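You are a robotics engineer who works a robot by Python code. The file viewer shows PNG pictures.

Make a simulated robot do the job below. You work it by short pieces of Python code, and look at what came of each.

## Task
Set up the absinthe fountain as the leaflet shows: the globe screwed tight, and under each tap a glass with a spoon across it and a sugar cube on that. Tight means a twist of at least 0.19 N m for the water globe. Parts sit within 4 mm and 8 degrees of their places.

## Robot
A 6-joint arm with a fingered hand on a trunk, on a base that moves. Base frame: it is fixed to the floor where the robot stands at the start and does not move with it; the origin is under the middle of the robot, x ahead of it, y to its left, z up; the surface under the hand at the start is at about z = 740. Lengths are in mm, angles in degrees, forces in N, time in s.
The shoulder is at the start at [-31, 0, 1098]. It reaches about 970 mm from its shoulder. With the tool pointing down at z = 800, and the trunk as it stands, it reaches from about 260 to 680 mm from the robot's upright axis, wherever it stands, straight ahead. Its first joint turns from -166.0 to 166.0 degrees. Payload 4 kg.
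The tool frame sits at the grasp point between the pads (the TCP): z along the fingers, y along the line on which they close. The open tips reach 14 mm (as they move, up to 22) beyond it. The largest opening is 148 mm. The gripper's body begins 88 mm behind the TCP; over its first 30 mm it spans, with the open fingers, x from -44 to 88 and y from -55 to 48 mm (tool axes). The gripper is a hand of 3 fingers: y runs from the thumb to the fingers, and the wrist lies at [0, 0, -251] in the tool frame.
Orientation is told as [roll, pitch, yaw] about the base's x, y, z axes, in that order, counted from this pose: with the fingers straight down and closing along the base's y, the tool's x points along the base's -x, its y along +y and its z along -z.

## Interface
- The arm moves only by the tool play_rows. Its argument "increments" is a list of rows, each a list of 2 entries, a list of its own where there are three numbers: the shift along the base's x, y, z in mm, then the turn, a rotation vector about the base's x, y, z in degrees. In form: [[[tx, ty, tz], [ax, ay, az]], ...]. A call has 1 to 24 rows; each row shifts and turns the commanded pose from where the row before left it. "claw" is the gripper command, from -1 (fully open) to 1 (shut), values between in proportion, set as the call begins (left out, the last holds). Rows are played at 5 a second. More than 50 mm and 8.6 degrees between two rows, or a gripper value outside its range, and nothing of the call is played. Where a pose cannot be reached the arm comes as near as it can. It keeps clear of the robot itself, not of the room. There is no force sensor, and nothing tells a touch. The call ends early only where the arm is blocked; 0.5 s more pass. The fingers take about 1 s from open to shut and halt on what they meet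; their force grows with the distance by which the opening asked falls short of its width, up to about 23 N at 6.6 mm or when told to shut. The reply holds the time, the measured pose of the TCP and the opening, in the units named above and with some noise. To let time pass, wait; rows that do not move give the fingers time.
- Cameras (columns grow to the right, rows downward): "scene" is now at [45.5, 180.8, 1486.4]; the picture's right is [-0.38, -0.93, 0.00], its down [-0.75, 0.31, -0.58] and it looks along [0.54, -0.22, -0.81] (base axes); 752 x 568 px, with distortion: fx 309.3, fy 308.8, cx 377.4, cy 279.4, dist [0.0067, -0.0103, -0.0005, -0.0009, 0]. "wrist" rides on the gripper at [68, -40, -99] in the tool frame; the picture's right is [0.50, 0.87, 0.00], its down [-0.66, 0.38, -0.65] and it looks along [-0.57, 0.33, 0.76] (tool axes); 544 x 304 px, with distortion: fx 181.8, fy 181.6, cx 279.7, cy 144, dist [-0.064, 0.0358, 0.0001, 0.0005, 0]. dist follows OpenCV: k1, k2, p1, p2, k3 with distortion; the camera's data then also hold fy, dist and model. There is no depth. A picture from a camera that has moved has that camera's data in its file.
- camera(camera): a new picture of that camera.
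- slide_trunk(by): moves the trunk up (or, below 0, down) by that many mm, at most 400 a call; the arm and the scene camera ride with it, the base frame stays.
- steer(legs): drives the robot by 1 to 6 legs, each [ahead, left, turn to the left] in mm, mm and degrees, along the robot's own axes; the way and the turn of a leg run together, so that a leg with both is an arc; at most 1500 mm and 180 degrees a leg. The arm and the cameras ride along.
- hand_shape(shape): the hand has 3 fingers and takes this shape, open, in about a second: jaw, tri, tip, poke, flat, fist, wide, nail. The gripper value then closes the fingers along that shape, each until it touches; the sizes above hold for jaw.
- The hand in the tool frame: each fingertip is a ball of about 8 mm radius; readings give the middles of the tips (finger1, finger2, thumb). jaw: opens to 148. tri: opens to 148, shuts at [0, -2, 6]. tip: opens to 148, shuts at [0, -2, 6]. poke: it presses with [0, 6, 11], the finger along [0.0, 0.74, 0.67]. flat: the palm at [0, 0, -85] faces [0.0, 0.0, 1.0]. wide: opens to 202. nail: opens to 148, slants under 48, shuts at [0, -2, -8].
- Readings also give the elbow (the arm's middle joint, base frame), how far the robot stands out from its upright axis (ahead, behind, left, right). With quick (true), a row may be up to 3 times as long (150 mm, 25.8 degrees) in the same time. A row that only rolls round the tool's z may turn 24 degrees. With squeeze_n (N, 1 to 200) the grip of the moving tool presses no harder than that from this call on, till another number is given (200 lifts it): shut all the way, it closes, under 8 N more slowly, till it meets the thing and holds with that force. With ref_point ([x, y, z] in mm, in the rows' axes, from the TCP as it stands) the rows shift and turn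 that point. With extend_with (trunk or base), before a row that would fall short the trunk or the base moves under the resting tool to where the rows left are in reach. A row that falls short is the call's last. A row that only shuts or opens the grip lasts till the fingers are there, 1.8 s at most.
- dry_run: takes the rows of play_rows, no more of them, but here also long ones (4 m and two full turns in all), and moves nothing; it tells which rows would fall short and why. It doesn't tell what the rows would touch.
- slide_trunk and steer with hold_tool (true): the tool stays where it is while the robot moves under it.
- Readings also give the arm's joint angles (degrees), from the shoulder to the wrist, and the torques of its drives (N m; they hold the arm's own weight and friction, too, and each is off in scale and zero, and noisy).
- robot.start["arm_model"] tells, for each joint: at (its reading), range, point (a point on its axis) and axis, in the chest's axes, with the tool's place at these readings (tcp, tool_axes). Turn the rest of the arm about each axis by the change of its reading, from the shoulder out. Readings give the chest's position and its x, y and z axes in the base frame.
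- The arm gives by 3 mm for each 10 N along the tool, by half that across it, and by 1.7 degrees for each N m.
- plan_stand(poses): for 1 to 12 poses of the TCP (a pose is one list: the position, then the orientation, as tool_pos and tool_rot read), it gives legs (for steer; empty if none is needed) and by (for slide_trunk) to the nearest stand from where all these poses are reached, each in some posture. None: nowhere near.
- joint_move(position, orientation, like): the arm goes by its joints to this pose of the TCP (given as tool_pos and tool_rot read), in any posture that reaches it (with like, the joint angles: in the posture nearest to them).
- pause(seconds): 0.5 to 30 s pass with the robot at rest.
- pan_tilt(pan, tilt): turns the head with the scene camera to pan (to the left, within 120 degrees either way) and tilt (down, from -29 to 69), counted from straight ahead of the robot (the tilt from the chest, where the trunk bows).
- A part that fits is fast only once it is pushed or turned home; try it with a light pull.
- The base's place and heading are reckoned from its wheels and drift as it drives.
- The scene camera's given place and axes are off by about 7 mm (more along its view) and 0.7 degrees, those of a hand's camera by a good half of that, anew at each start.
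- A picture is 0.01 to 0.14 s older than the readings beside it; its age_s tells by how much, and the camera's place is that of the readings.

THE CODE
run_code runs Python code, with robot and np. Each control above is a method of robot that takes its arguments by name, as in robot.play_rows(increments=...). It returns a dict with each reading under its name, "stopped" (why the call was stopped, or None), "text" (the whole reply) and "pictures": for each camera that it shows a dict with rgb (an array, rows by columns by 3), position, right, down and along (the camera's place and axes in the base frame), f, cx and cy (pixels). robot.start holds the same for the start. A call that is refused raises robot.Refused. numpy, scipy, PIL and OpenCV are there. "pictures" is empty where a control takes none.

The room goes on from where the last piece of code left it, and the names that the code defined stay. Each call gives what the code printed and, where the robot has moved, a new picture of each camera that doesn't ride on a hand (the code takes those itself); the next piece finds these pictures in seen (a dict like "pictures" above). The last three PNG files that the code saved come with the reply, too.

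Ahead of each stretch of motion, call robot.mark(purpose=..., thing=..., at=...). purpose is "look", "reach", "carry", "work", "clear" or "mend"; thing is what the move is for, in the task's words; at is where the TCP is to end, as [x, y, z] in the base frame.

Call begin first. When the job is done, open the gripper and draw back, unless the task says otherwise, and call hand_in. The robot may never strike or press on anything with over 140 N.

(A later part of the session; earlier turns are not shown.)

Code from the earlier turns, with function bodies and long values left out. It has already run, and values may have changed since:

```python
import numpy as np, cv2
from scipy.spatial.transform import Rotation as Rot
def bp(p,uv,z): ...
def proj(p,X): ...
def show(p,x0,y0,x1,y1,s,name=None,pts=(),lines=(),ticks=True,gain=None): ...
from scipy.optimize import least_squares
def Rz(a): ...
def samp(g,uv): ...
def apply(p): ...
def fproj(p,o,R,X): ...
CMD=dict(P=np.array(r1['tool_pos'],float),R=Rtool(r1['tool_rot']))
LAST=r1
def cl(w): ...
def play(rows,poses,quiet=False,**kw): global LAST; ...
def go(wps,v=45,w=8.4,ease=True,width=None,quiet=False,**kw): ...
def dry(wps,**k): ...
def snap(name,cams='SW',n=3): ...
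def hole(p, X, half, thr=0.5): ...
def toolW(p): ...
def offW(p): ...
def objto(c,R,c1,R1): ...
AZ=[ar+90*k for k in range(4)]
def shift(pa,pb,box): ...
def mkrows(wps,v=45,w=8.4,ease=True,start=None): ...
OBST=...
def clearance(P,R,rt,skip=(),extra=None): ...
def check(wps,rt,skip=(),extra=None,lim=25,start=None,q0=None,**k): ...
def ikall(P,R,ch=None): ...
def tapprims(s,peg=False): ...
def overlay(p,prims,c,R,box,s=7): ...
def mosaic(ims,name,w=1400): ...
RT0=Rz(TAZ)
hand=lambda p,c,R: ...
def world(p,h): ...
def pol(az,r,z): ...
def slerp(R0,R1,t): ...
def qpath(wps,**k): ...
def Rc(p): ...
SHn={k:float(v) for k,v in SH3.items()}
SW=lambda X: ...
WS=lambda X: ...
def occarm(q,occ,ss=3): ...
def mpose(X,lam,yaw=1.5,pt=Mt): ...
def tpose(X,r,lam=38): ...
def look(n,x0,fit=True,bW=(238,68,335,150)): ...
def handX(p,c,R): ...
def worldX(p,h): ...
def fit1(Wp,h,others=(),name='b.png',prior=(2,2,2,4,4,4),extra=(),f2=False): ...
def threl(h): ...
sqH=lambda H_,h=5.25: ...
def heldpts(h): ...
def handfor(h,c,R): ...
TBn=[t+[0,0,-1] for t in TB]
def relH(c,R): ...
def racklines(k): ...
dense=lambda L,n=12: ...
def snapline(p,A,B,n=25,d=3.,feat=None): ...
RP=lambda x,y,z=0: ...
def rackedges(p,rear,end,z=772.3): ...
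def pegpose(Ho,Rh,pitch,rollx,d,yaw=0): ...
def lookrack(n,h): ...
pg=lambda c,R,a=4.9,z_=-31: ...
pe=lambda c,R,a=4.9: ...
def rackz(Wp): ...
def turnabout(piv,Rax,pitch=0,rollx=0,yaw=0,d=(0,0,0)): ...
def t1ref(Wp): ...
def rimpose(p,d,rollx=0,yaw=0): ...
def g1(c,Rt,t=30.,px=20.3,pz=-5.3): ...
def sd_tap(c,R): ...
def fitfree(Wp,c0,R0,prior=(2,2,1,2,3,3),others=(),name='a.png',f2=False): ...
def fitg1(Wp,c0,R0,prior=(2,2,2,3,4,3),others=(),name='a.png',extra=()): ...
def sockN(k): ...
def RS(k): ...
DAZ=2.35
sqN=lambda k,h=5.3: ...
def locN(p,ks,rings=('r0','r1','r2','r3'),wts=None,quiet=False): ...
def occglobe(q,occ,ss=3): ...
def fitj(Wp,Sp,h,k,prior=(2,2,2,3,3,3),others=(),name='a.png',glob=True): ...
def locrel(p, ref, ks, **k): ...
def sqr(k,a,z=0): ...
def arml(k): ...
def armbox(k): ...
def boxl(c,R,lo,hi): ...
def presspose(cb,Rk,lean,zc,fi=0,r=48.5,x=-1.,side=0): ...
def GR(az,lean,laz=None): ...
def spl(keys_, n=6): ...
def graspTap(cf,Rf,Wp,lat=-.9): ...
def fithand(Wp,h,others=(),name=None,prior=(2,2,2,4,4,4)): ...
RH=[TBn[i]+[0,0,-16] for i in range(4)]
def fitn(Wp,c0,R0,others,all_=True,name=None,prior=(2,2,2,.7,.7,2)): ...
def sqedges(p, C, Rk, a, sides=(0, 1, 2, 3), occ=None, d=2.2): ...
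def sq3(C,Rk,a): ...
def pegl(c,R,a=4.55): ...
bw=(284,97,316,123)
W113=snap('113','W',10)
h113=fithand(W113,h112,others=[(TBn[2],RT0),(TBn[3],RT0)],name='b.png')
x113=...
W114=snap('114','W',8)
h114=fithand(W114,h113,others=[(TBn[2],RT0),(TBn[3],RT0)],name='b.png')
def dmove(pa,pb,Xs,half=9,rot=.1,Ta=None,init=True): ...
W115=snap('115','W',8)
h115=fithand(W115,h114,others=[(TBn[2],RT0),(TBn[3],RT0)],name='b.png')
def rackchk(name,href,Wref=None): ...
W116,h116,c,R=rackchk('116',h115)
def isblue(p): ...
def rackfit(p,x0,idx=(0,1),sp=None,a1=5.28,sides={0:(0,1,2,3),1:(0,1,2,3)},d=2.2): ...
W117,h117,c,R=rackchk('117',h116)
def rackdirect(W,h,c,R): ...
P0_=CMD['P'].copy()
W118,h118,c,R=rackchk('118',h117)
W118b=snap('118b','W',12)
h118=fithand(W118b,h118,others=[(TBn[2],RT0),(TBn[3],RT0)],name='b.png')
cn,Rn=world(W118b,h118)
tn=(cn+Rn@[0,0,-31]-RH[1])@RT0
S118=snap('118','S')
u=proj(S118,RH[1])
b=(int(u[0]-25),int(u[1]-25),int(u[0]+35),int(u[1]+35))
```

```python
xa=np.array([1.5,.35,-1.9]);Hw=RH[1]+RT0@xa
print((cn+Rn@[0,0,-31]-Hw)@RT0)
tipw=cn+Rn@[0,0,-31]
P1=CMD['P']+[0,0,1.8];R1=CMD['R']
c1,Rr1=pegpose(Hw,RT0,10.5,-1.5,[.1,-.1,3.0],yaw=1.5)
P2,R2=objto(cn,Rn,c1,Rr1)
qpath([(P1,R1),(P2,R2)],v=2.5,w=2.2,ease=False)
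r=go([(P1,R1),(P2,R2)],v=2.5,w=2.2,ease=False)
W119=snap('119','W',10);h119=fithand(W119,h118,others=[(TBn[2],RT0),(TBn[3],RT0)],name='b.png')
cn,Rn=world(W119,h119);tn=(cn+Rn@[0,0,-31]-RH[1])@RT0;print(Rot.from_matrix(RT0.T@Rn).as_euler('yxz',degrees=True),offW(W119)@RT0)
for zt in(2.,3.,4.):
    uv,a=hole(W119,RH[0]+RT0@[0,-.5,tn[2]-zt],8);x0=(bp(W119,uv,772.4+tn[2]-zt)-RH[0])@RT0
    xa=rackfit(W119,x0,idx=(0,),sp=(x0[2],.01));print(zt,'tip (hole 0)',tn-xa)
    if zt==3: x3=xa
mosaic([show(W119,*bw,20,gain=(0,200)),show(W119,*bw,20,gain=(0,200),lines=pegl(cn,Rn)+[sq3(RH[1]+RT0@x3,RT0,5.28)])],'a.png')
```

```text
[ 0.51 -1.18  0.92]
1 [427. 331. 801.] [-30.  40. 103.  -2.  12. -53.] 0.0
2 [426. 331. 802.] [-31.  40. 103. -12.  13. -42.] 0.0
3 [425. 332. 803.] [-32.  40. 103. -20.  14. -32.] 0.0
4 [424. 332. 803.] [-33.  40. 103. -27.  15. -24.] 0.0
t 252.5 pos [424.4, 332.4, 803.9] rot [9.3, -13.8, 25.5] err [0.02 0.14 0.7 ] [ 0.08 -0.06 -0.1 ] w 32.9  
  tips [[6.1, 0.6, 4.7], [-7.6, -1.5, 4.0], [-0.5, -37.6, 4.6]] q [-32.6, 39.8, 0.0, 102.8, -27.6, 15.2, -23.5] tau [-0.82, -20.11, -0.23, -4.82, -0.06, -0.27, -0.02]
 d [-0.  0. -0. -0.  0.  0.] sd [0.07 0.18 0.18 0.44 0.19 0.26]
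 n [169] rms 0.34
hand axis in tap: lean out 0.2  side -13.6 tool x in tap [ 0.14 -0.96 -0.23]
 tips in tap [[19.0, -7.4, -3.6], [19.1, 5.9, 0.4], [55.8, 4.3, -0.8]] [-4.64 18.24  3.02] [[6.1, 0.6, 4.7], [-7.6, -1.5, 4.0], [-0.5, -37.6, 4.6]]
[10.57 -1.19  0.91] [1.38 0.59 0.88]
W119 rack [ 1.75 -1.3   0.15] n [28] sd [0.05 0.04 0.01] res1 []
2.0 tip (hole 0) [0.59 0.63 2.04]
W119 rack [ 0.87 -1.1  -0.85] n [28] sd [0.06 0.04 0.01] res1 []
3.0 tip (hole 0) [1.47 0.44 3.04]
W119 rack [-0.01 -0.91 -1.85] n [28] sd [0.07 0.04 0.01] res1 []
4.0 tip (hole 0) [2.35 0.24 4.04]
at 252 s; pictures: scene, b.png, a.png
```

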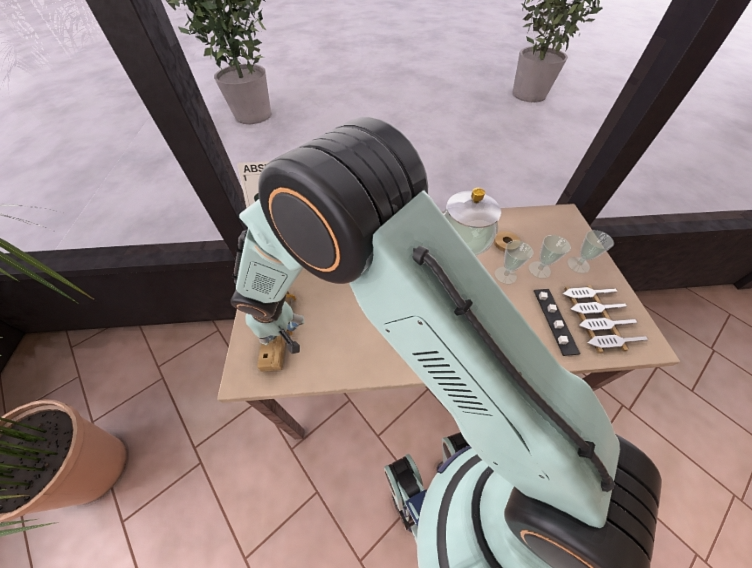

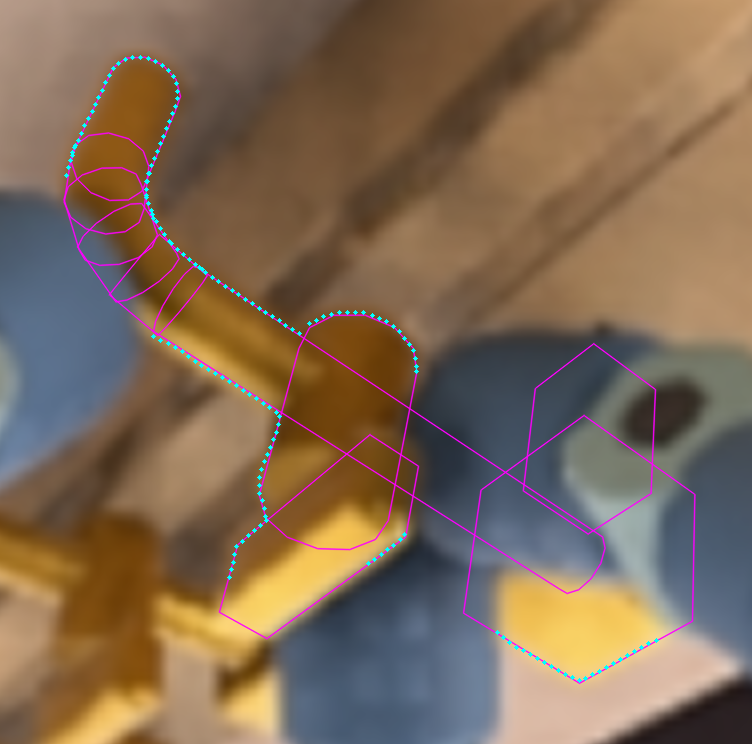

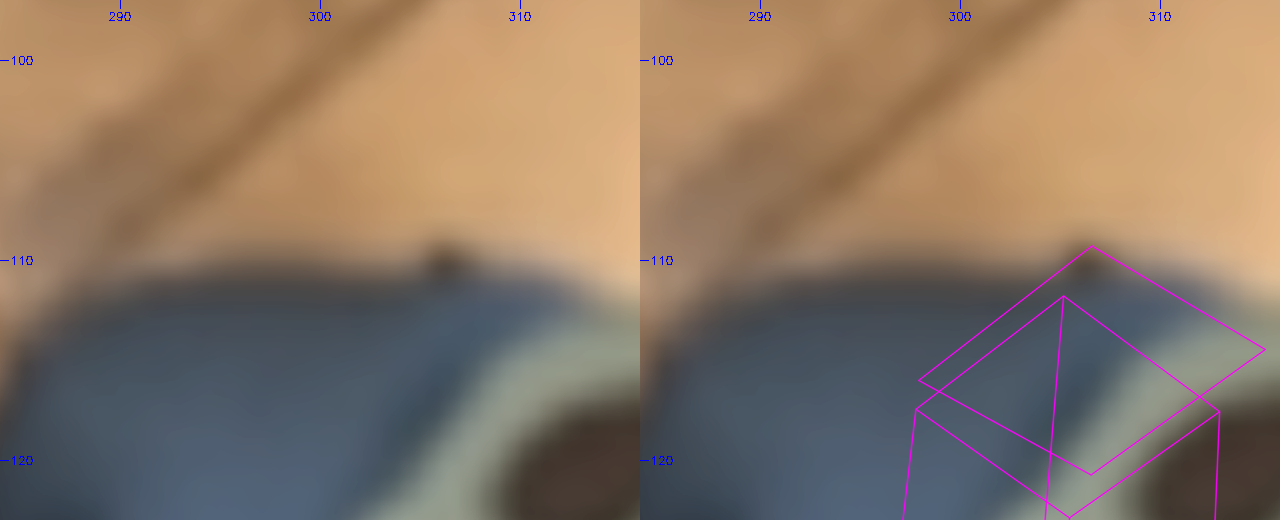

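```python
from scipy.ndimage import gaussian_filter
def hp(p,s1=.7,s2=4):
    g=np.log(p['rgb'].astype(float).mean(2)+25);return gaussian_filter(g,s1)-gaussian_filter(g,s2)
def dalign(pa,pb,X,x0=None,rot=.15,Ta=None,quiet=False):
    # true motion of the hand from pa to pb, by matching the look of the fixed surface points X (in pa's frame)
    o0,R0=pa['position'],Rc(pa);x=np.zeros(6);x[:3]=(pb['position']-o0) if x0 is None else x0
    for s1,s2 in((2,8),(1.2,5),(.7,4)):
        A=samp(hp(pa,s1,s2),fproj(pa,o0,R0,X));B=hp(pb,s1,s2)
        def f(x):
            R=Rot.from_rotvec(np.radians(x[3:])).as_matrix()@Rc(pb)
            return np.r_[(samp(B,fproj(pb,o0+x[:3],R,X))-A)/.06,x[3:]/rot]
        so=least_squares(f,x,loss='soft_l1',diff_step=None,jac=lambda x:np.stack([(f(x+e)-f(x-e))/(2*e.sum()) for e in np.diag([.05]*3+[.02]*3)],1));x=so.x
    if not quiet: print('dalign rms %.2f'%np.sqrt(np.mean(so.fun**2)),'rot',x[3:],'sd',np.sqrt(np.diag(np.linalg.inv(so.jac.T@so.jac))).round(2))
    dR=Rot.from_rotvec(np.radians(x[3:])).as_matrix()@Rc(pb)@R0.T;Ta=Ta or toolW(pa)
    return o0+x[:3]+dR@(Ta[0]-o0),dR@Ta[1]
g=np.array([[x,y,0] for x in np.arange(-18,22,.8) for y in np.arange(-84,-22,.8)]+[[x,y,2.7] for x in np.arange(22,33,.8) for y in np.arange(-74,-16,.8)])
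XR=RH[1]+RT0@x113[:3]+g@RT0.T
o=RT0@x113[:3]
for t_ in (TBn[2],TBn[3]):
    XR=np.vstack([XR,t_+o+np.array([[28.4+dx,dy,dz] for dx,dy,dz in [(2.4,y,z) for y in np.arange(-13,13,1) for z in np.arange(3,15,1)]+[(x,-3,z) for x in np.arange(-8,8,1) for z in np.arange(-15,4,1)]])@RT0.T])
show(W113,180,10,420,200,4,'a.png',lines=[XR[i:i+2] for i in range(0,len(XR)-2,9)])
for W_,h_ in ((W114,h114),(W115,h115),(W116,h116),(W117,h117),(W118b,h118),(W119,h119)):
    tp2,Rt2=dalign(W113,W_,XR);c_,R_=tp2+Rt2@h_[0],Rt2@h_[1];print(W_['name'],'move',(tp2-toolW(W113)[0])@RT0,'tip',(c_+R_@[0,0,-31]-RH[1])@RT0-x113[:3])
```

```text
dalign rms 0.37 rot [-0.06  0.06  0.03] sd [0.15 0.13 0.19 0.08 0.04 0.04]
W114 move [ 0.05  0.95 -1.97] tip [ 0.44 -1.05  0.75]
dalign rms 0.40 rot [ 0.02  0.15 -0.02] sd [0.15 0.12 0.18 0.08 0.04 0.04]
W115 move [-0.75  1.31 -1.83] tip [ 0.4  -1.61  1.  ]
dalign rms 0.39 rot [-0.18  0.21  0.09] sd [0.16 0.14 0.22 0.09 0.04 0.04]
W116 move [-1.92  2.01  0.41] tip [-1.51  0.15  2.25]
dalign rms 0.35 rot [0.08 0.12 0.11] sd [0.16 0.13 0.2  0.08 0.04 0.04]
W117 move [-0.01  2.16 -1.39] tip [-0.95 -0.2   1.38]
dalign rms 0.40 rot [0.03 0.1  0.06] sd [0.15 0.12 0.18 0.08 0.04 0.04]
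W118b move [ 2.42  2.24 -3.77] tip [ 1.62 -1.36  1.83]
dalign rms 0.58 rot [-0.29  0.06 -0.08] sd [0.15 0.16 0.25 0.1  0.05 0.04]
W119 move [ 0.22  0.37 -0.06] tip [1.94 0.36 3.44]
at 252 s; pictures: a.png
```

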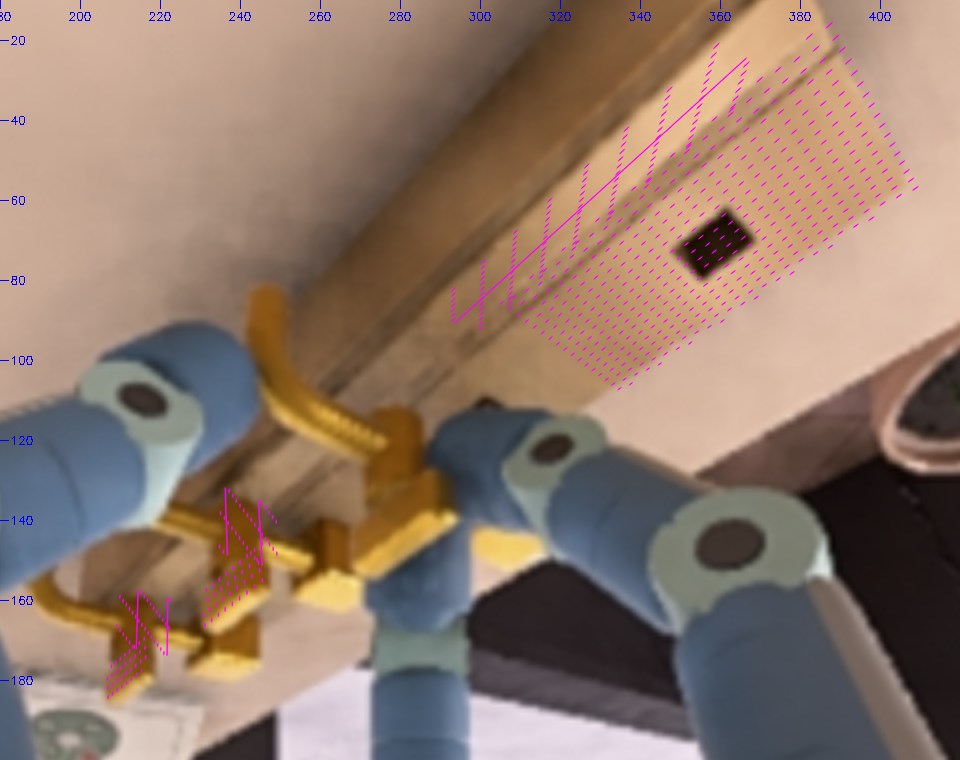

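```python
P0_=CMD['P'].copy()
r=go([(P0_+RT0@[-.65,-.75,-.4],CMD['R'],1.1),(P0_+RT0@[-.65,-.75,-4.2],CMD['R'],1.0)],ease=False)
def rackchk(name,href):
    W=snap(name,'W',8);h=fithand(W,href,others=[(TBn[2],RT0),(TBn[3],RT0)],name='b.png')
    tp2,Rt2=dalign(W113,W,XR);print('true move',(tp2-toolW(W113)[0])@RT0)
    c,R=tp2+Rt2@h[0],Rt2@h[1];print('tip rel hole',(c+R@[0,0,-31]-RH[1])@RT0-x113[:3],Rot.from_matrix(RT0.T@R).as_euler('yxz',degrees=True))
    return W,h,c,R
W120,h120,c,R=rackchk('120',h119)
```

```text
t 253.6 pos [422.7, 332.0, 799.4] rot [9.2, -13.8, 25.6] err [-0.78 -0.66  0.4 ] [-0.01 -0.11 -0.02] w 32.8  
  tips [[6.1, 0.6, 4.7], [-7.6, -1.5, 4.0], [-0.5, -37.6, 4.6]] q [-32.7, 40.3, 0.0, 102.8, -28.4, 14.7, -22.6] tau [-0.3, -19.69, -0.44, -4.24, -0.19, -0.08, -0.09]
 d [-0.  0. -0. -0.  0.  0.] sd [0.07 0.17 0.18 0.44 0.17 0.26]
 n [178] rms 0.37
hand axis in tap: lean out -0.9  side -13.6 tool x in tap [ 0.15 -0.96 -0.23]
 tips in tap [[19.0, -7.5, -3.4], [19.1, 5.8, 0.5], [55.8, 4.1, 0.0]] [-4.75 18.19  2.83] [[6.1, 0.6, 4.7], [-7.6, -1.5, 4.0], [-0.5, -37.6, 4.6]]
dalign rms 0.55 rot [-0.22  0.11  0.01] sd [0.15 0.15 0.26 0.11 0.05 0.04]
true move [-0.15 -0.94 -3.95]
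tip rel hole [ 1.   -0.89 -0.06] [11.53 -1.27  0.99]
at 254 s; pictures: scene, b.png
```

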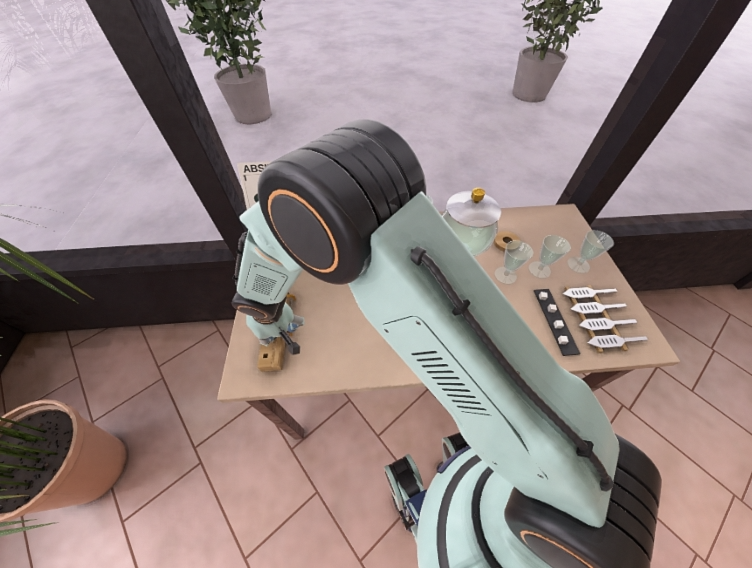

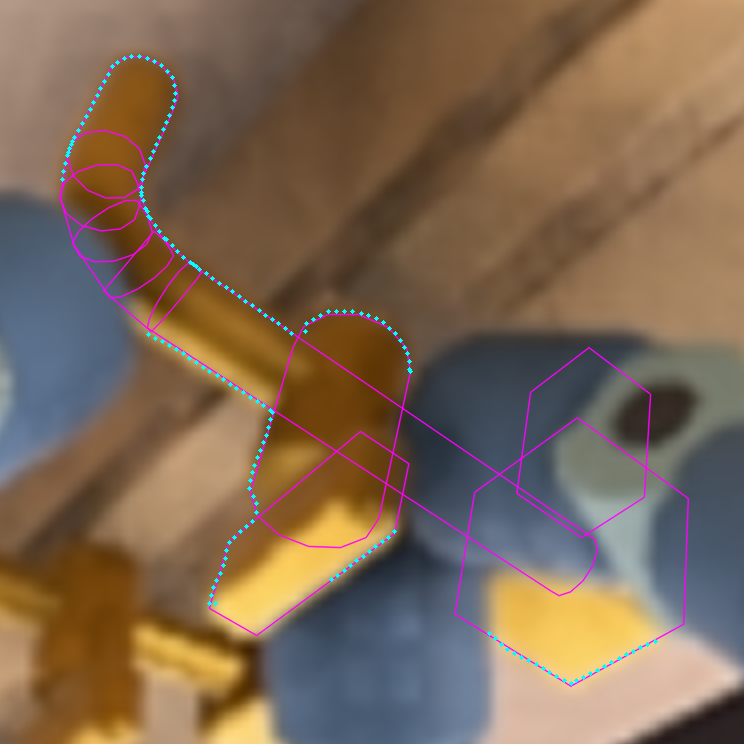

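```python
P0_=CMD['P'].copy()
r=go([(P0_+RT0@[.2,.1,.8],CMD['R'],1.),(P0_+RT0@[.9,.25,.6],CMD['R'],.8),(P0_+RT0@[.7,.25,-1.0],CMD['R'],.9),(P0_+RT0@[.4,.25,-2.2],CMD['R'],1.3)],ease=False)
W121,h121,c,R=rackchk('121',h120)
```

```text
t 254.8 pos [423.3, 332.7, 797.0] rot [9.3, -13.8, 25.5] err [-0.58  0.34  0.2 ] [ 0.08 -0.06 -0.1 ] w 32.4  
  tips [[6.1, 0.6, 4.7], [-7.6, -1.5, 4.0], [-0.5, -37.6, 4.6]] q [-32.6, 40.5, 0.0, 102.8, -28.6, 14.5, -22.5] tau [-0.55, -18.7, -0.51, -4.3, -0.16, 0.0, -0.03]
 d [ 0. -0.  0. -0.  0.  0.] sd [0.06 0.18 0.18 0.44 0.16 0.25]
 n [182] rms 0.42
hand axis in tap: lean out -3.7  side -13.9 tool x in tap [ 0.14 -0.96 -0.23]
 tips in tap [[18.8, -7.3, -3.5], [19.0, 6.0, 0.6], [55.7, 3.6, 1.7]] [-4.37 18.01  1.91] [[6.1, 0.6, 4.7], [-7.6, -1.5, 4.0], [-0.5, -37.6, 4.6]]
dalign rms 0.53 rot [-0.05 -0.04 -0.02] sd [0.15 0.12 0.22 0.09 0.04 0.04]
true move [ 0.13 -0.58 -6.77]
tip rel hole [ 0.21 -1.17 -1.71] [14.32 -1.19  2.08]
at 256 s; pictures: scene, b.png
```

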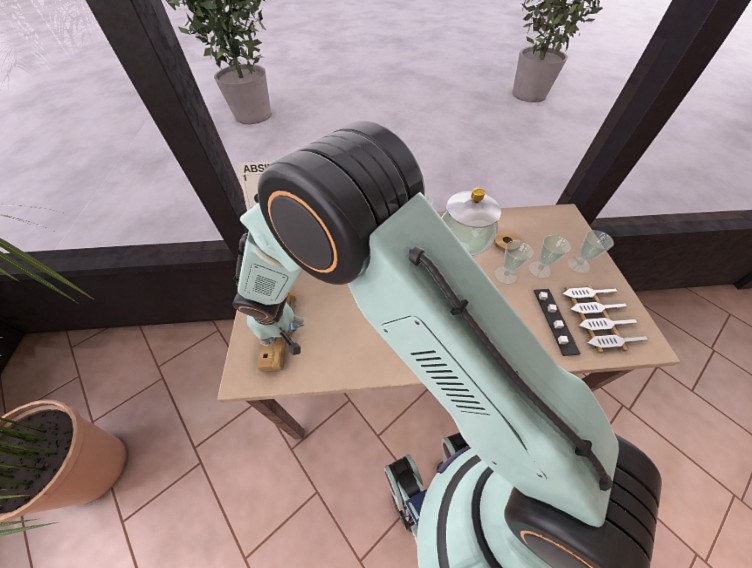

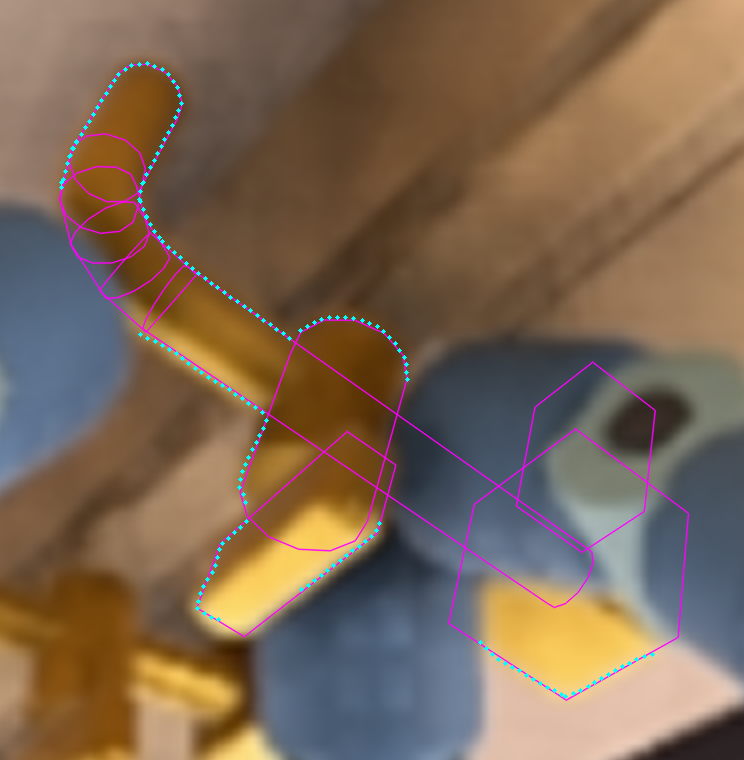

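```python
Hw=RH[1]+RT0@x113[:3]
Tref=dalign(W113,W121,XR,quiet=True)
def objto2(c,R,c1,R1,T):
    # T: true hand pose in the same frame as c,R
    dR=R1@R.T;Pn=c1+dR@(T[0]-c);return CMD['P']+(Pn-T[0]),dR@CMD['R']
wps=[]
for pitch,roll,yaw,d in [(10,-1,1.5,[.5,-.8,-2.2]),(5.5,-.5,.8,[.7,-.7,-3.8]),(2.5,0,.5,[.8,-.65,-7.5])]:
    wps.append(objto2(c,R,*pegpose(Hw,RT0,pitch,roll,d,yaw),Tref))
qpath(wps,v=2.2,w=1.8,ease=False)
check(wps,np.hypot(W121['tips'][:,0],W121['tips'][:,1]),skip=('tap1',),lim=20)
r=go(wps,v=2.2,w=1.8,ease=False)
W122,h122,c,R=rackchk('122',h121)
```

```text
1 [424. 333. 797.] [-33.  41. 101. -30.  17. -21.] 0.0
2 [423. 334. 798.] [-34.  41. 100. -30.  20. -20.] 0.0
3 [423. 334. 798.] [-34.  42.  99. -31.  22. -19.] 0.0
4 [423. 335. 798.] [-35.  43.  97. -32.  25. -18.] 0.0
5 [422. 336. 798.] [-36.  43.  96. -32.  27. -18.] 0.0
6 [422. 337. 797.] [-36.  44.  95. -33.  29. -17.] 0.0
7 [421. 337. 796.] [-37.  45.  93. -34.  32. -16.] 0.0
rows 2 ikerr 0.0 armclear 258 qmin [-37.  41.  93. -34.  19. -20.] qmax [-34.  45. 100. -30.  32. -16.] maxstep 4.4
   {'rack': (6.7, 'f1tip', [421.0, 337.0, 796.0])}
t 259.2 pos [421.1, 336.6, 795.0] rot [-2.9, -13.5, 27.1] err [-0.18 -0.86 -0.7 ] [0.01 0.15 0.05] w 32.4  
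  tips [[6.6, 0.8, 5.7], [-7.6, -1.5, 4.0], [-0.5, -37.6, 4.6]] q [-36.9, 44.5, 0.0, 93.5, -33.5, 31.5, -16.4] tau [-0.83, -20.29, -0.4, -4.87, -0.35, 0.18, -0.02]
 d [ 0.   -0.   -0.   -0.01  0.01  0.01] sd [0.06 0.17 0.17 0.46 0.15 0.24]
 n [201] rms 0.51
hand axis in tap: lean out -7.0  side -14.7 tool x in tap [ 0.15 -0.96 -0.24]
 tips in tap [[18.6, -7.4, -4.4], [18.6, 6.0, 0.9], [55.1, 3.5, 4.1]] [-4.34 17.57  1.18] [[6.6, 0.8, 5.7], [-7.6, -1.5, 4.0], [-0.5, -37.6, 4.6]]
dalign rms 0.86 rot [-0.1  -0.09 -0.13] sd [0.13 0.19 0.23 0.11 0.05 0.03]
true move [-5.   -1.18 -8.37]
tip rel hole [ 0.05 -1.2  -7.11] [ 5.79 -1.08  0.88]
at 260 s; pictures: scene, b.png
```

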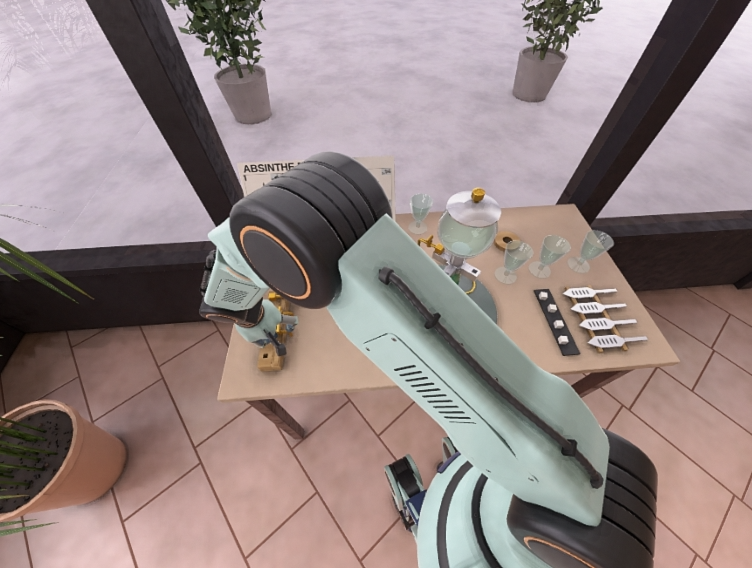

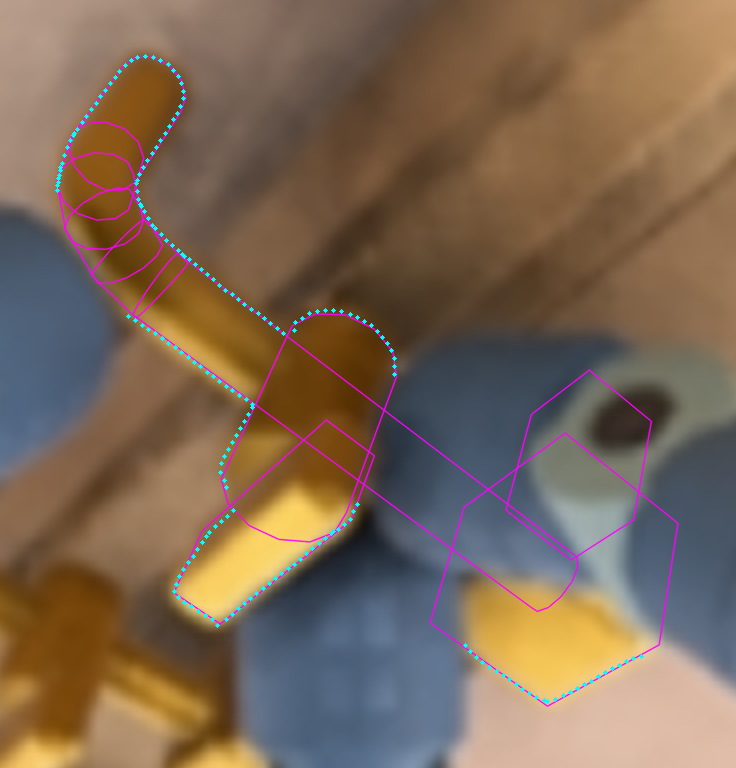

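```python
P0_=CMD['P'].copy()
r=go([(P0_+RT0@[-1.4,0,-1.8],CMD['R']),(P0_+RT0@[-2.2,-.2,-5.8],CMD['R'])],v=1.6,ease=False)
W123,h123,c,R=rackchk('123',h122)
```

```text
t 263.1 pos [420.7, 338.7, 792.1] rot [-2.7, -13.6, 27.0] err [ 0.32 -0.76  2.2 ] [ 0.23  0.15 -0.01] w 34.5  
  tips [[7.4, 0.0, 5.1], [-7.6, -1.5, 4.0], [0.2, -39.8, 4.7]] q [-37.1, 45.2, 0.0, 92.9, -33.8, 31.6, -16.0] tau [-1.56, -19.47, -0.35, -4.03, -0.2, -0.29, -0.04]
 d [ 0. -0.  0.  0. -0. -0.] sd [0.07 0.17 0.17 0.41 0.16 0.24]
 n [199] rms 0.34
hand axis in tap: lean out -1.6  side -13.9 tool x in tap [ 0.13 -0.96 -0.23]
 tips in tap [[19.2, -8.2, -4.1], [18.7, 6.2, 0.6], [57.7, 3.4, 0.3]] [-3.91 17.81  2.59] [[7.4, 0.0, 5.1], [-7.6, -1.5, 4.0], [0.2, -39.8, 4.7]]
dalign rms 0.94 rot [-0.32 -0.12 -0.23] sd [0.13 0.23 0.28 0.15 0.05 0.03]
true move [ -7.31  -1.41 -11.43]
tip rel hole [  0.61  -0.91 -11.9 ] [ 0.2  -0.05  0.59]
at 264 s; pictures: scene, b.png
```

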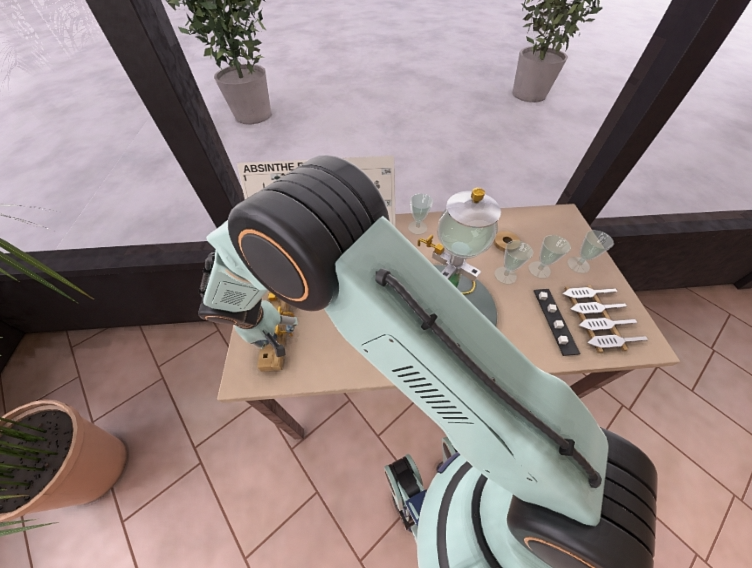

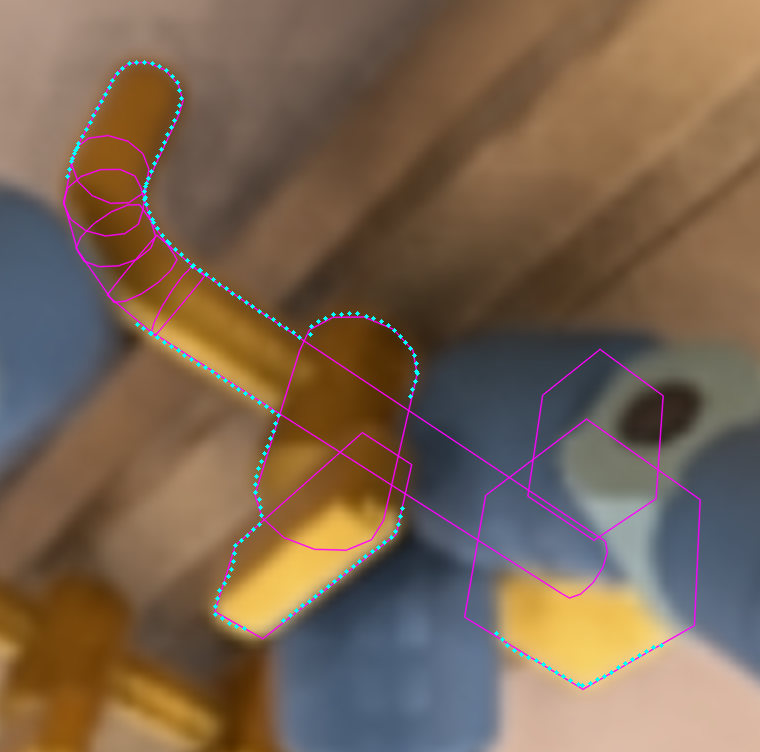

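```python
cn,Rn=world(W123,h123);cc=cn-offW(W123)+np.array([0,0,LAST['tool_pos'][2]-CMD['P'][2]-.5]);print((cc-TBn[1])@RT0,(cn-TBn[1])@RT0,offW(W123)@RT0)
cc=TBn[1]+RT0@[.9,-.7,0];Rt=Rz(.4)@RT0
OBST['tap1']=sd_tap(cc,Rt)
Pg,Rg=g1(cc,Rt,t=20,px=19.8,pz=-4.6)
Ppre=Pg+Rt@[4,-.9,11]
B1=CMD['P']+RT0@[.5,0,11];Rm=slerp(CMD['R'],Rg,.45) if 'slerp' in globals() else None
B2=Pg+Rt@[7,-1,19]
wps=[(B1,CMD['R'],12),(B2,Rm,8),(Ppre,Rg,6)]
check(wps[1:],48.5,lim=15,start=(B1,CMD['R']),w=6)
qpath(wps,w=6,ease=False)
```

```text
[-0.72 -2.32  0.72] [ 0.04 -2.3   2.66] [0.76 0.02 3.65]
rows 6 ikerr 0.0 armclear 212 qmin [-36.  40.  95. -30.  19. -82.] qmax [-25.  43. 101.  35.  30. -20.] maxstep 9.2
   {'tap1': (7.4, 'f3tip', [428.0, 327.0, 799.0]), 'tap2': (6.5, 'f2tip', [428.0, 327.0, 799.0]), 'rack': (7.0, 'f1tip', [422.0, 336.0, 802.0])}
1 [421. 339. 801.] [-37.  44.  93. -33.  32. -17.] 0.0
2 [424. 332. 803.] [-35.  42.  96. -26.  28. -23.] 0.0
3 [427. 326. 806.] [-32.  41.  98. -16.  24. -33.] 0.0
4 [428. 324. 805.] [-29.  40. 100.  -2.  21. -46.] 0.0
5 [428. 326. 802.] [-27.  41. 100.  17.  19. -64.] 0.0
6 [428. 327. 799.] [-25.  41. 101.  35.  20. -82.] 0.0
at 264 s; pictures: none, as the robot has not moved
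```

```python
robot.mark(purpose='mend',thing='tap 2',at=np.round(Pg).tolist())
rows,poses=mkrows([(B1,CMD['R'],12)],ease=False)
r2,p2=mkrows([(B2,Rm,8),(Ppre,Rg,4)],w=5,ease=False,start=poses[-1])
r=play(rows+[[[0,0,0],[0,0,0]]]+r2,poses+[poses[-1]]+p2,claw=cl(81))
W124=snap('124','W',5)
cf,Rf=fitfree(W124,cc+offW(W124),Rt,others=[(TBn[2],RT0),(TBn[3],RT0)])
print('d',(cf-TBn[1])@RT0,Rot.from_matrix(RT0.T@Rf).as_euler('yxz',degrees=True),'offW',offW(W124)@RT0)
tp_,R_=toolW(W124);print([((tp_+R_@t_-cf)@Rf).round(1) for t_ in W124['tips']])
```

```text
t 265.7 pos [428.0, 326.3, 799.0] rot [19.8, 0.0, 19.2] err [ 0.22 -0.36  0.2 ] [-0.22 -0.02  0.1 ] w 81.3  
  tips [[42.2, 24.1, 6.2], [-41.8, 24.7, 5.3], [-0.6, -49.4, 5.9]] q [-24.6, 40.9, 0.0, 101.2, 35.0, 20.0, -81.6] tau [-0.6, -20.32, -0.07, -4.71, 0.06, 0.06, -0.02]
 d [-0.   -0.04  0.03 -0.31 -0.03 -0.06] sd [0.15 0.12 0.18 0.29 0.21 0.14]
 n [271] rms 0.42
d [ 0.06 -0.97  0.3 ] [ 1.22 -0.67 -2.24] offW [-0.13  1.11 -0.37]
[array([  8.7, -41.6,  11.8]), array([ 4.4, 42.3, 13.8]), array([ 76.2,   4.8, -11.1])]
at 266 s; pictures: scene, a.png
```

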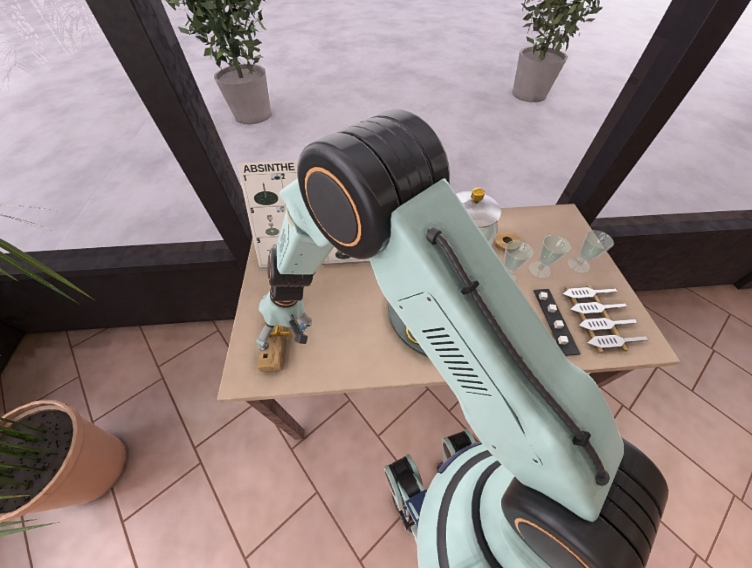

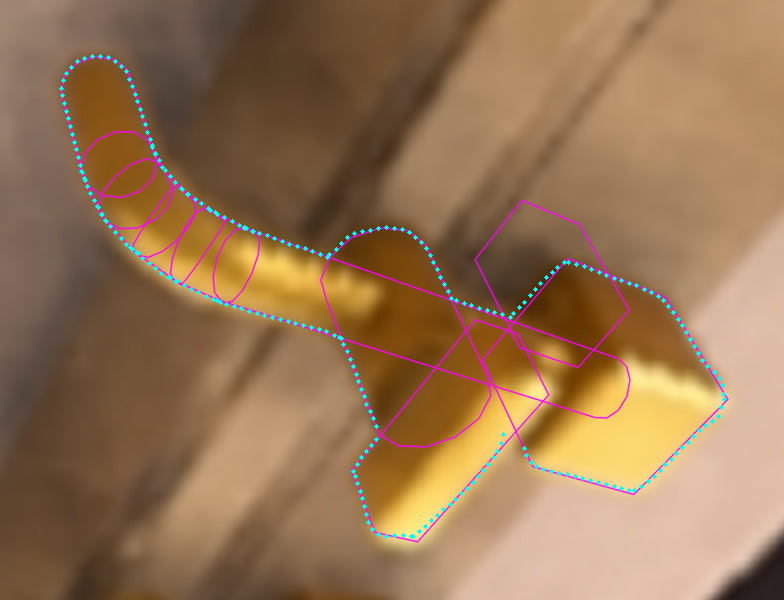

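```python
cc=cf-offW(W124);Rt=Rz(-1.1)@RT0
Pg,Rg=g1(cc,Rt,t=20,px=19.8,pz=-4.5)
robot.mark(purpose='reach',thing='tap 2',at=np.round(Pg).tolist())
go([(Pg+Rt@[2.,-.7,7],Rg),(Pg+Rt@[.4,-.5,3.8],Rg)],v=3.5,ease=False,width=77.5)
r=go([(Pg,Rg)],v=1.9,ease=False,width=0,squeeze_n=8)
W125=snap('125','W',4);h125=fithand(W125,hand(W125,cc+offW(W125),Rt),others=[(TBn[2],RT0)],name='a.png')
```

```text
t 266.6 pos [424.8, 329.6, 791.5] rot [19.9, -0.1, 17.4] err [ 0.02 -0.66 -0.9 ] [-0.1  -0.08 -0.2 ] w 77.5  
  tips [[39.7, 23.7, 5.1], [-39.4, 23.2, 7.0], [0.1, -47.5, 5.7]] q [-25.2, 41.7, 0.0, 101.1, 35.5, 18.6, -80.0] tau [-0.94, -19.89, -0.12, -4.56, 0.13, -0.07, -0.1]
t 267.7 pos [424.5, 331.5, 788.8] rot [19.9, -0.1, 17.4] err [-0.68  0.74  0.2 ] [-0.1  -0.08 -0.2 ] w 64.4  
  tips [[32.0, 18.1, 6.1], [-30.8, 18.2, 5.9], [-0.2, -44.8, 6.2]] q [-25.3, 42.2, 0.0, 100.8, 35.7, 18.4, -80.1] tau [-0.8, -19.88, -0.44, -4.54, 0.21, -0.01, -0.16]
 d [-0.  0. -0. -0.  0.  0.] sd [0.16 0.14 0.18 0.3  0.18 0.15]
 n [269] rms 0.41
hand axis in tap: lean out 18.9  side -0.3 tool x in tap [ 0.02 -1.   -0.01]
 tips in tap [[7.9, -32.9, -0.6], [6.9, 29.9, 0.3], [66.9, 0.5, -20.7]] [-1.   25.18  8.3 ] [[32.0, 18.1, 6.1], [-30.8, 18.2, 5.9], [-0.2, -44.8, 6.2]]
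at 268 s; pictures: scene, a.png
```

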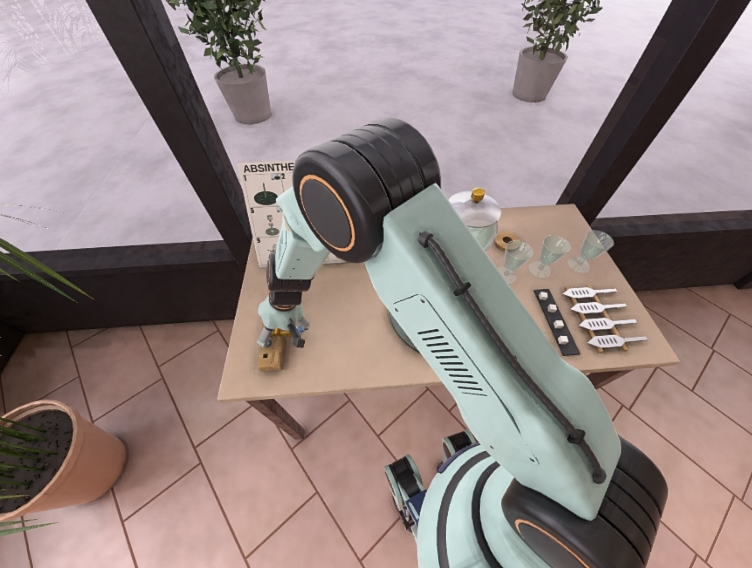

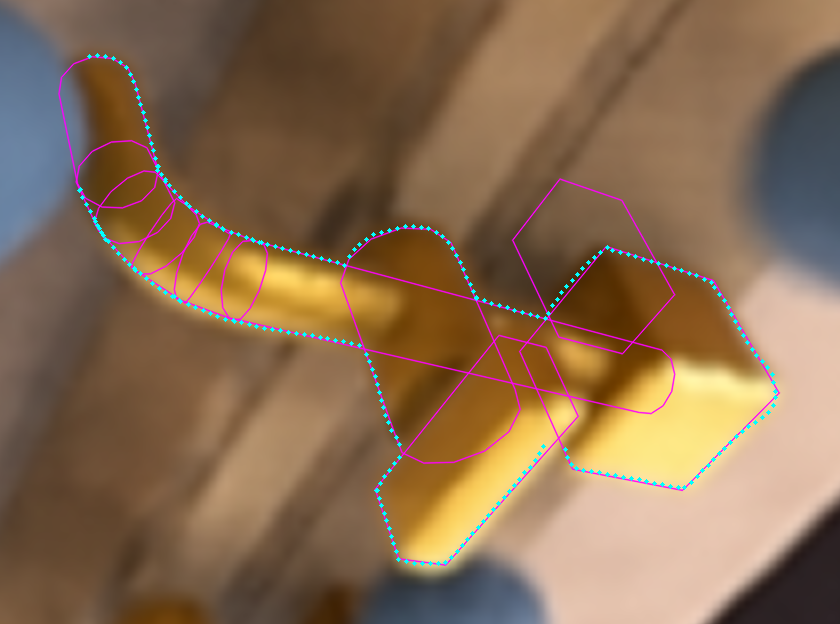

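```python
def hold(n,**kw): return play([[[0,0,0],[0,0,0]]]*n,[(CMD['P'],CMD['R'])]*n,**kw)
r=hold(10,claw=1)
W126=snap('126','W',4);h126=fithand(W126,h125,others=[(TBn[2],RT0)],name='b.png')
t=np.array(r['fingertips']);assert np.hypot(t[:2,0],t[:2,1]).mean()<11.5
robot.mark(purpose='carry',thing='tap 2',at=np.round(sockN(3)+RS(3)@[27,0,17]).tolist())
P0_=CMD['P'].copy()
r=go([(P0_+[0,0,3],CMD['R'],1.5),(P0_+[0,0,9],CMD['R'],2)],ease=False)
W127=snap('127','W',4);h127=fithand(W127,h126,others=[(TBn[2],RT0)],name='a.png')
```

```text
t 271.4 pos [424.9, 331.5, 789.0] rot [20.0, -0.1, 17.4] err [-0.28  0.74  0.4 ] [-0.   -0.05 -0.2 ] w 37.0  
  tips [[7.5, 4.8, 6.5], [-8.3, 4.1, 6.1], [0.4, -43.1, 5.6]] q [-25.2, 42.2, 0.0, 100.8, 35.8, 18.5, -80.3] tau [-0.94, -19.88, -0.57, -4.8, 0.09, -0.13, -0.06]
 d [ 0. -0.  0.  0.  0.  0.] sd [0.17 0.21 0.21 0.37 0.27 0.3 ]
 n [185] rms 0.40
hand axis in tap: lean out 17.7  side -3.0 tool x in tap [ 0.   -1.   -0.05]
 tips in tap [[18.9, -7.6, -6.4], [19.6, 8.2, -5.3], [64.8, 0.3, -19.6]] [-0.47 24.58  6.55] [[7.5, 4.8, 6.5], [-8.3, 4.1, 6.1], [0.4, -43.1, 5.6]]
t 272.7 pos [426.2, 331.3, 798.8] rot [19.9, 0.0, 17.3] err [1.02 0.54 1.2 ] [-0.13  0.02 -0.3 ] w 37.0  
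  tips [[7.5, 4.8, 6.5], [-8.3, 4.1, 6.1], [0.4, -43.1, 5.6]] q [-25.3, 41.1, 0.0, 101.1, 34.4, 19.1, -78.8] tau [-0.94, -20.54, -0.62, -4.75, 0.06, 0.03, 0.02]
 d [-0.01  0.   -0.    0.01  0.01  0.01] sd [0.18 0.22 0.23 0.4  0.31 0.32]
 n [177] rms 0.40
hand axis in tap: lean out 17.5  side -3.0 tool x in tap [ 0.01 -1.   -0.06]
 tips in tap [[18.9, -7.7, -6.1], [19.6, 8.0, -5.0], [64.8, 0.4, -19.2]] [-0.69 24.5   6.79] [[7.5, 4.8, 6.5], [-8.3, 4.1, 6.1], [0.4, -43.1, 5.6]]
at 273 s; pictures: scene, b.png, a.png
```

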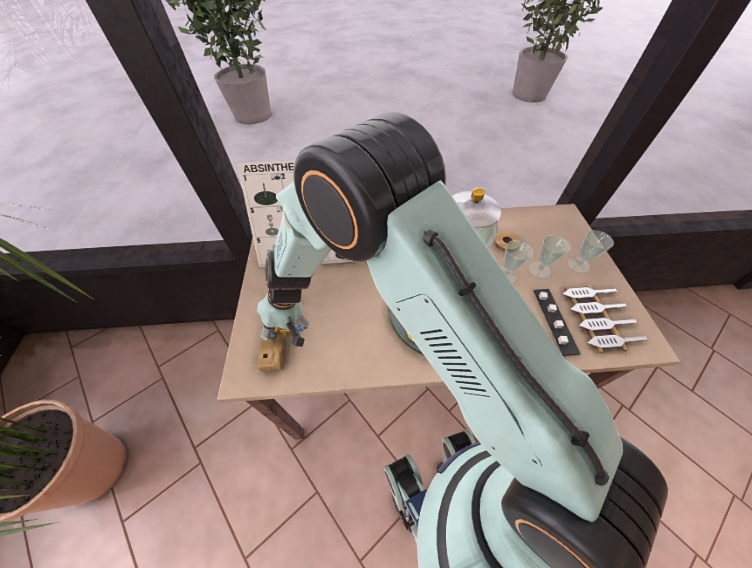

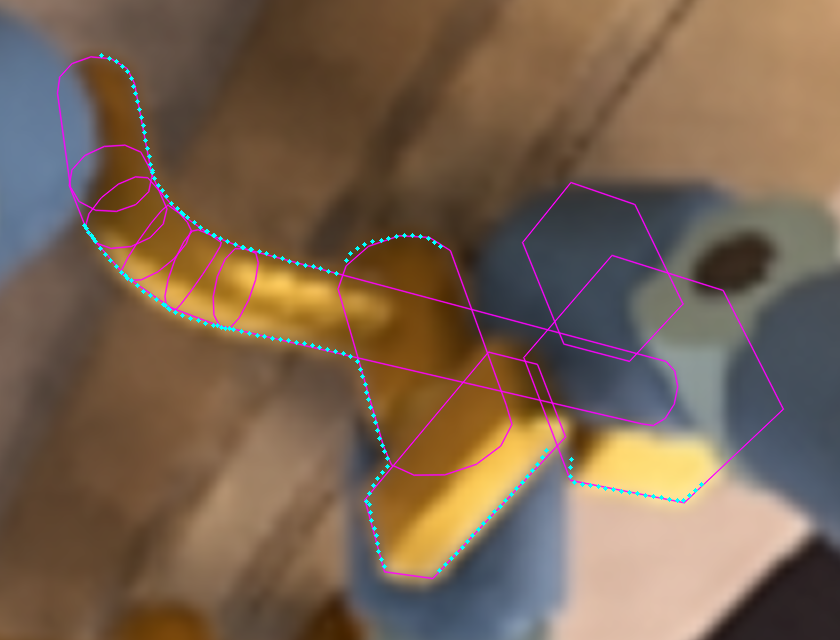

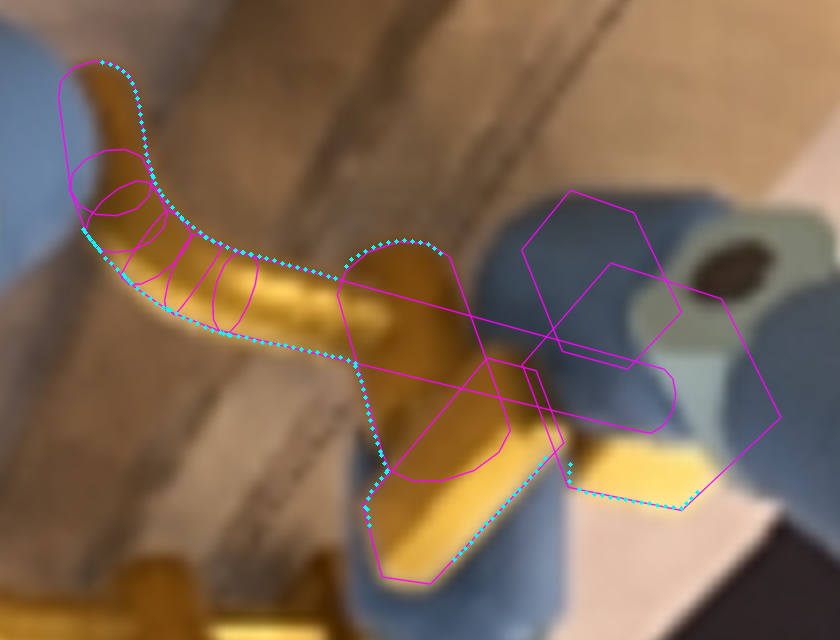

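```python
OBST.pop('tap1',None)
h=h127;st=3;azs=AZ[st]+DAZ
rt=np.hypot(W127['tips'][:,0],W127['tips'][:,1])
Ph,Rh=handfor(h,*pegpose(sockN(st),RS(st),5.5,0,[3,0,15]))
Pf,Rf_=handfor(h,*pegpose(sockN(st),RS(st),4.5,0,[0,0,-13.5]))
print(Ph,ikall(Ph,Rh),ikall(Pf,Rf_),clearance(Ph,Rh,rt)['globe'],clearance(Ph,Rh,rt)['lid'],clearance(Pf,Rf_,rt)['globe'])
L1=CMD['P']+[0,0,8];L2=CMD['P']+[0,0,45]
ks=[(L2,287.6,20),(L2+[8,-40,55],283,19),(pol(140,230,963),272,20),(pol(168,152,993),262,22),(pol(198,127,997),258,22),(pol(228,112,1002),260,22),(pol(265,108,1004),280,22),(pol(303,102,1003),310,23),(pol(328,88,1000),330,23)]
pp=spl(ks)
path=[(L1,CMD['R'],3),(L2,CMD['R'],10)]+pp[:-12]+[(p_,r_,22) for p_,r_ in pp[-12:]]+[(Ph,Rh,9)]
q=check(path[1:],rt,extra=heldpts(h),lim=25,start=(L1+[0,0,15],CMD['R']));print(q)
dry(path)
```

```text
[691.23 -91.66 994.02] [  31.   30.   83.   18.   79. -160.] [  31.   31.   86.   18.   74. -160.] (np.float64(13.88535179984802), np.str_('f2prox')) (np.float64(20.151297289300643), np.str_('palm')) (np.float64(7.280369625338997), np.str_('palm'))
rows 26 ikerr 0.0 armclear 121 qmin [ -26.  -10.   82.   17.   22. -160.] qmax [ 46.  37. 144.  42.  80. -64.] maxstep 2.7
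   {'globe': (11.7, 'held', [691.0, -92.0, 994.0]), 'cross': (13.0, 'held', [691.0, -92.0, 994.0]), 'lid': (20.1, 'palm', [691.0, -92.0, 994.0])}
[  31.32   30.19    0.     83.48   18.16   78.77 -159.53]
every row is in reach
fingertips at the last pose, as now bent (base frame): [[682.0, -96.0, 990.0], [688.0, -80.0, 991.0], [726.0, -106.0, 972.0]]
at 273 s; pictures: scene
```

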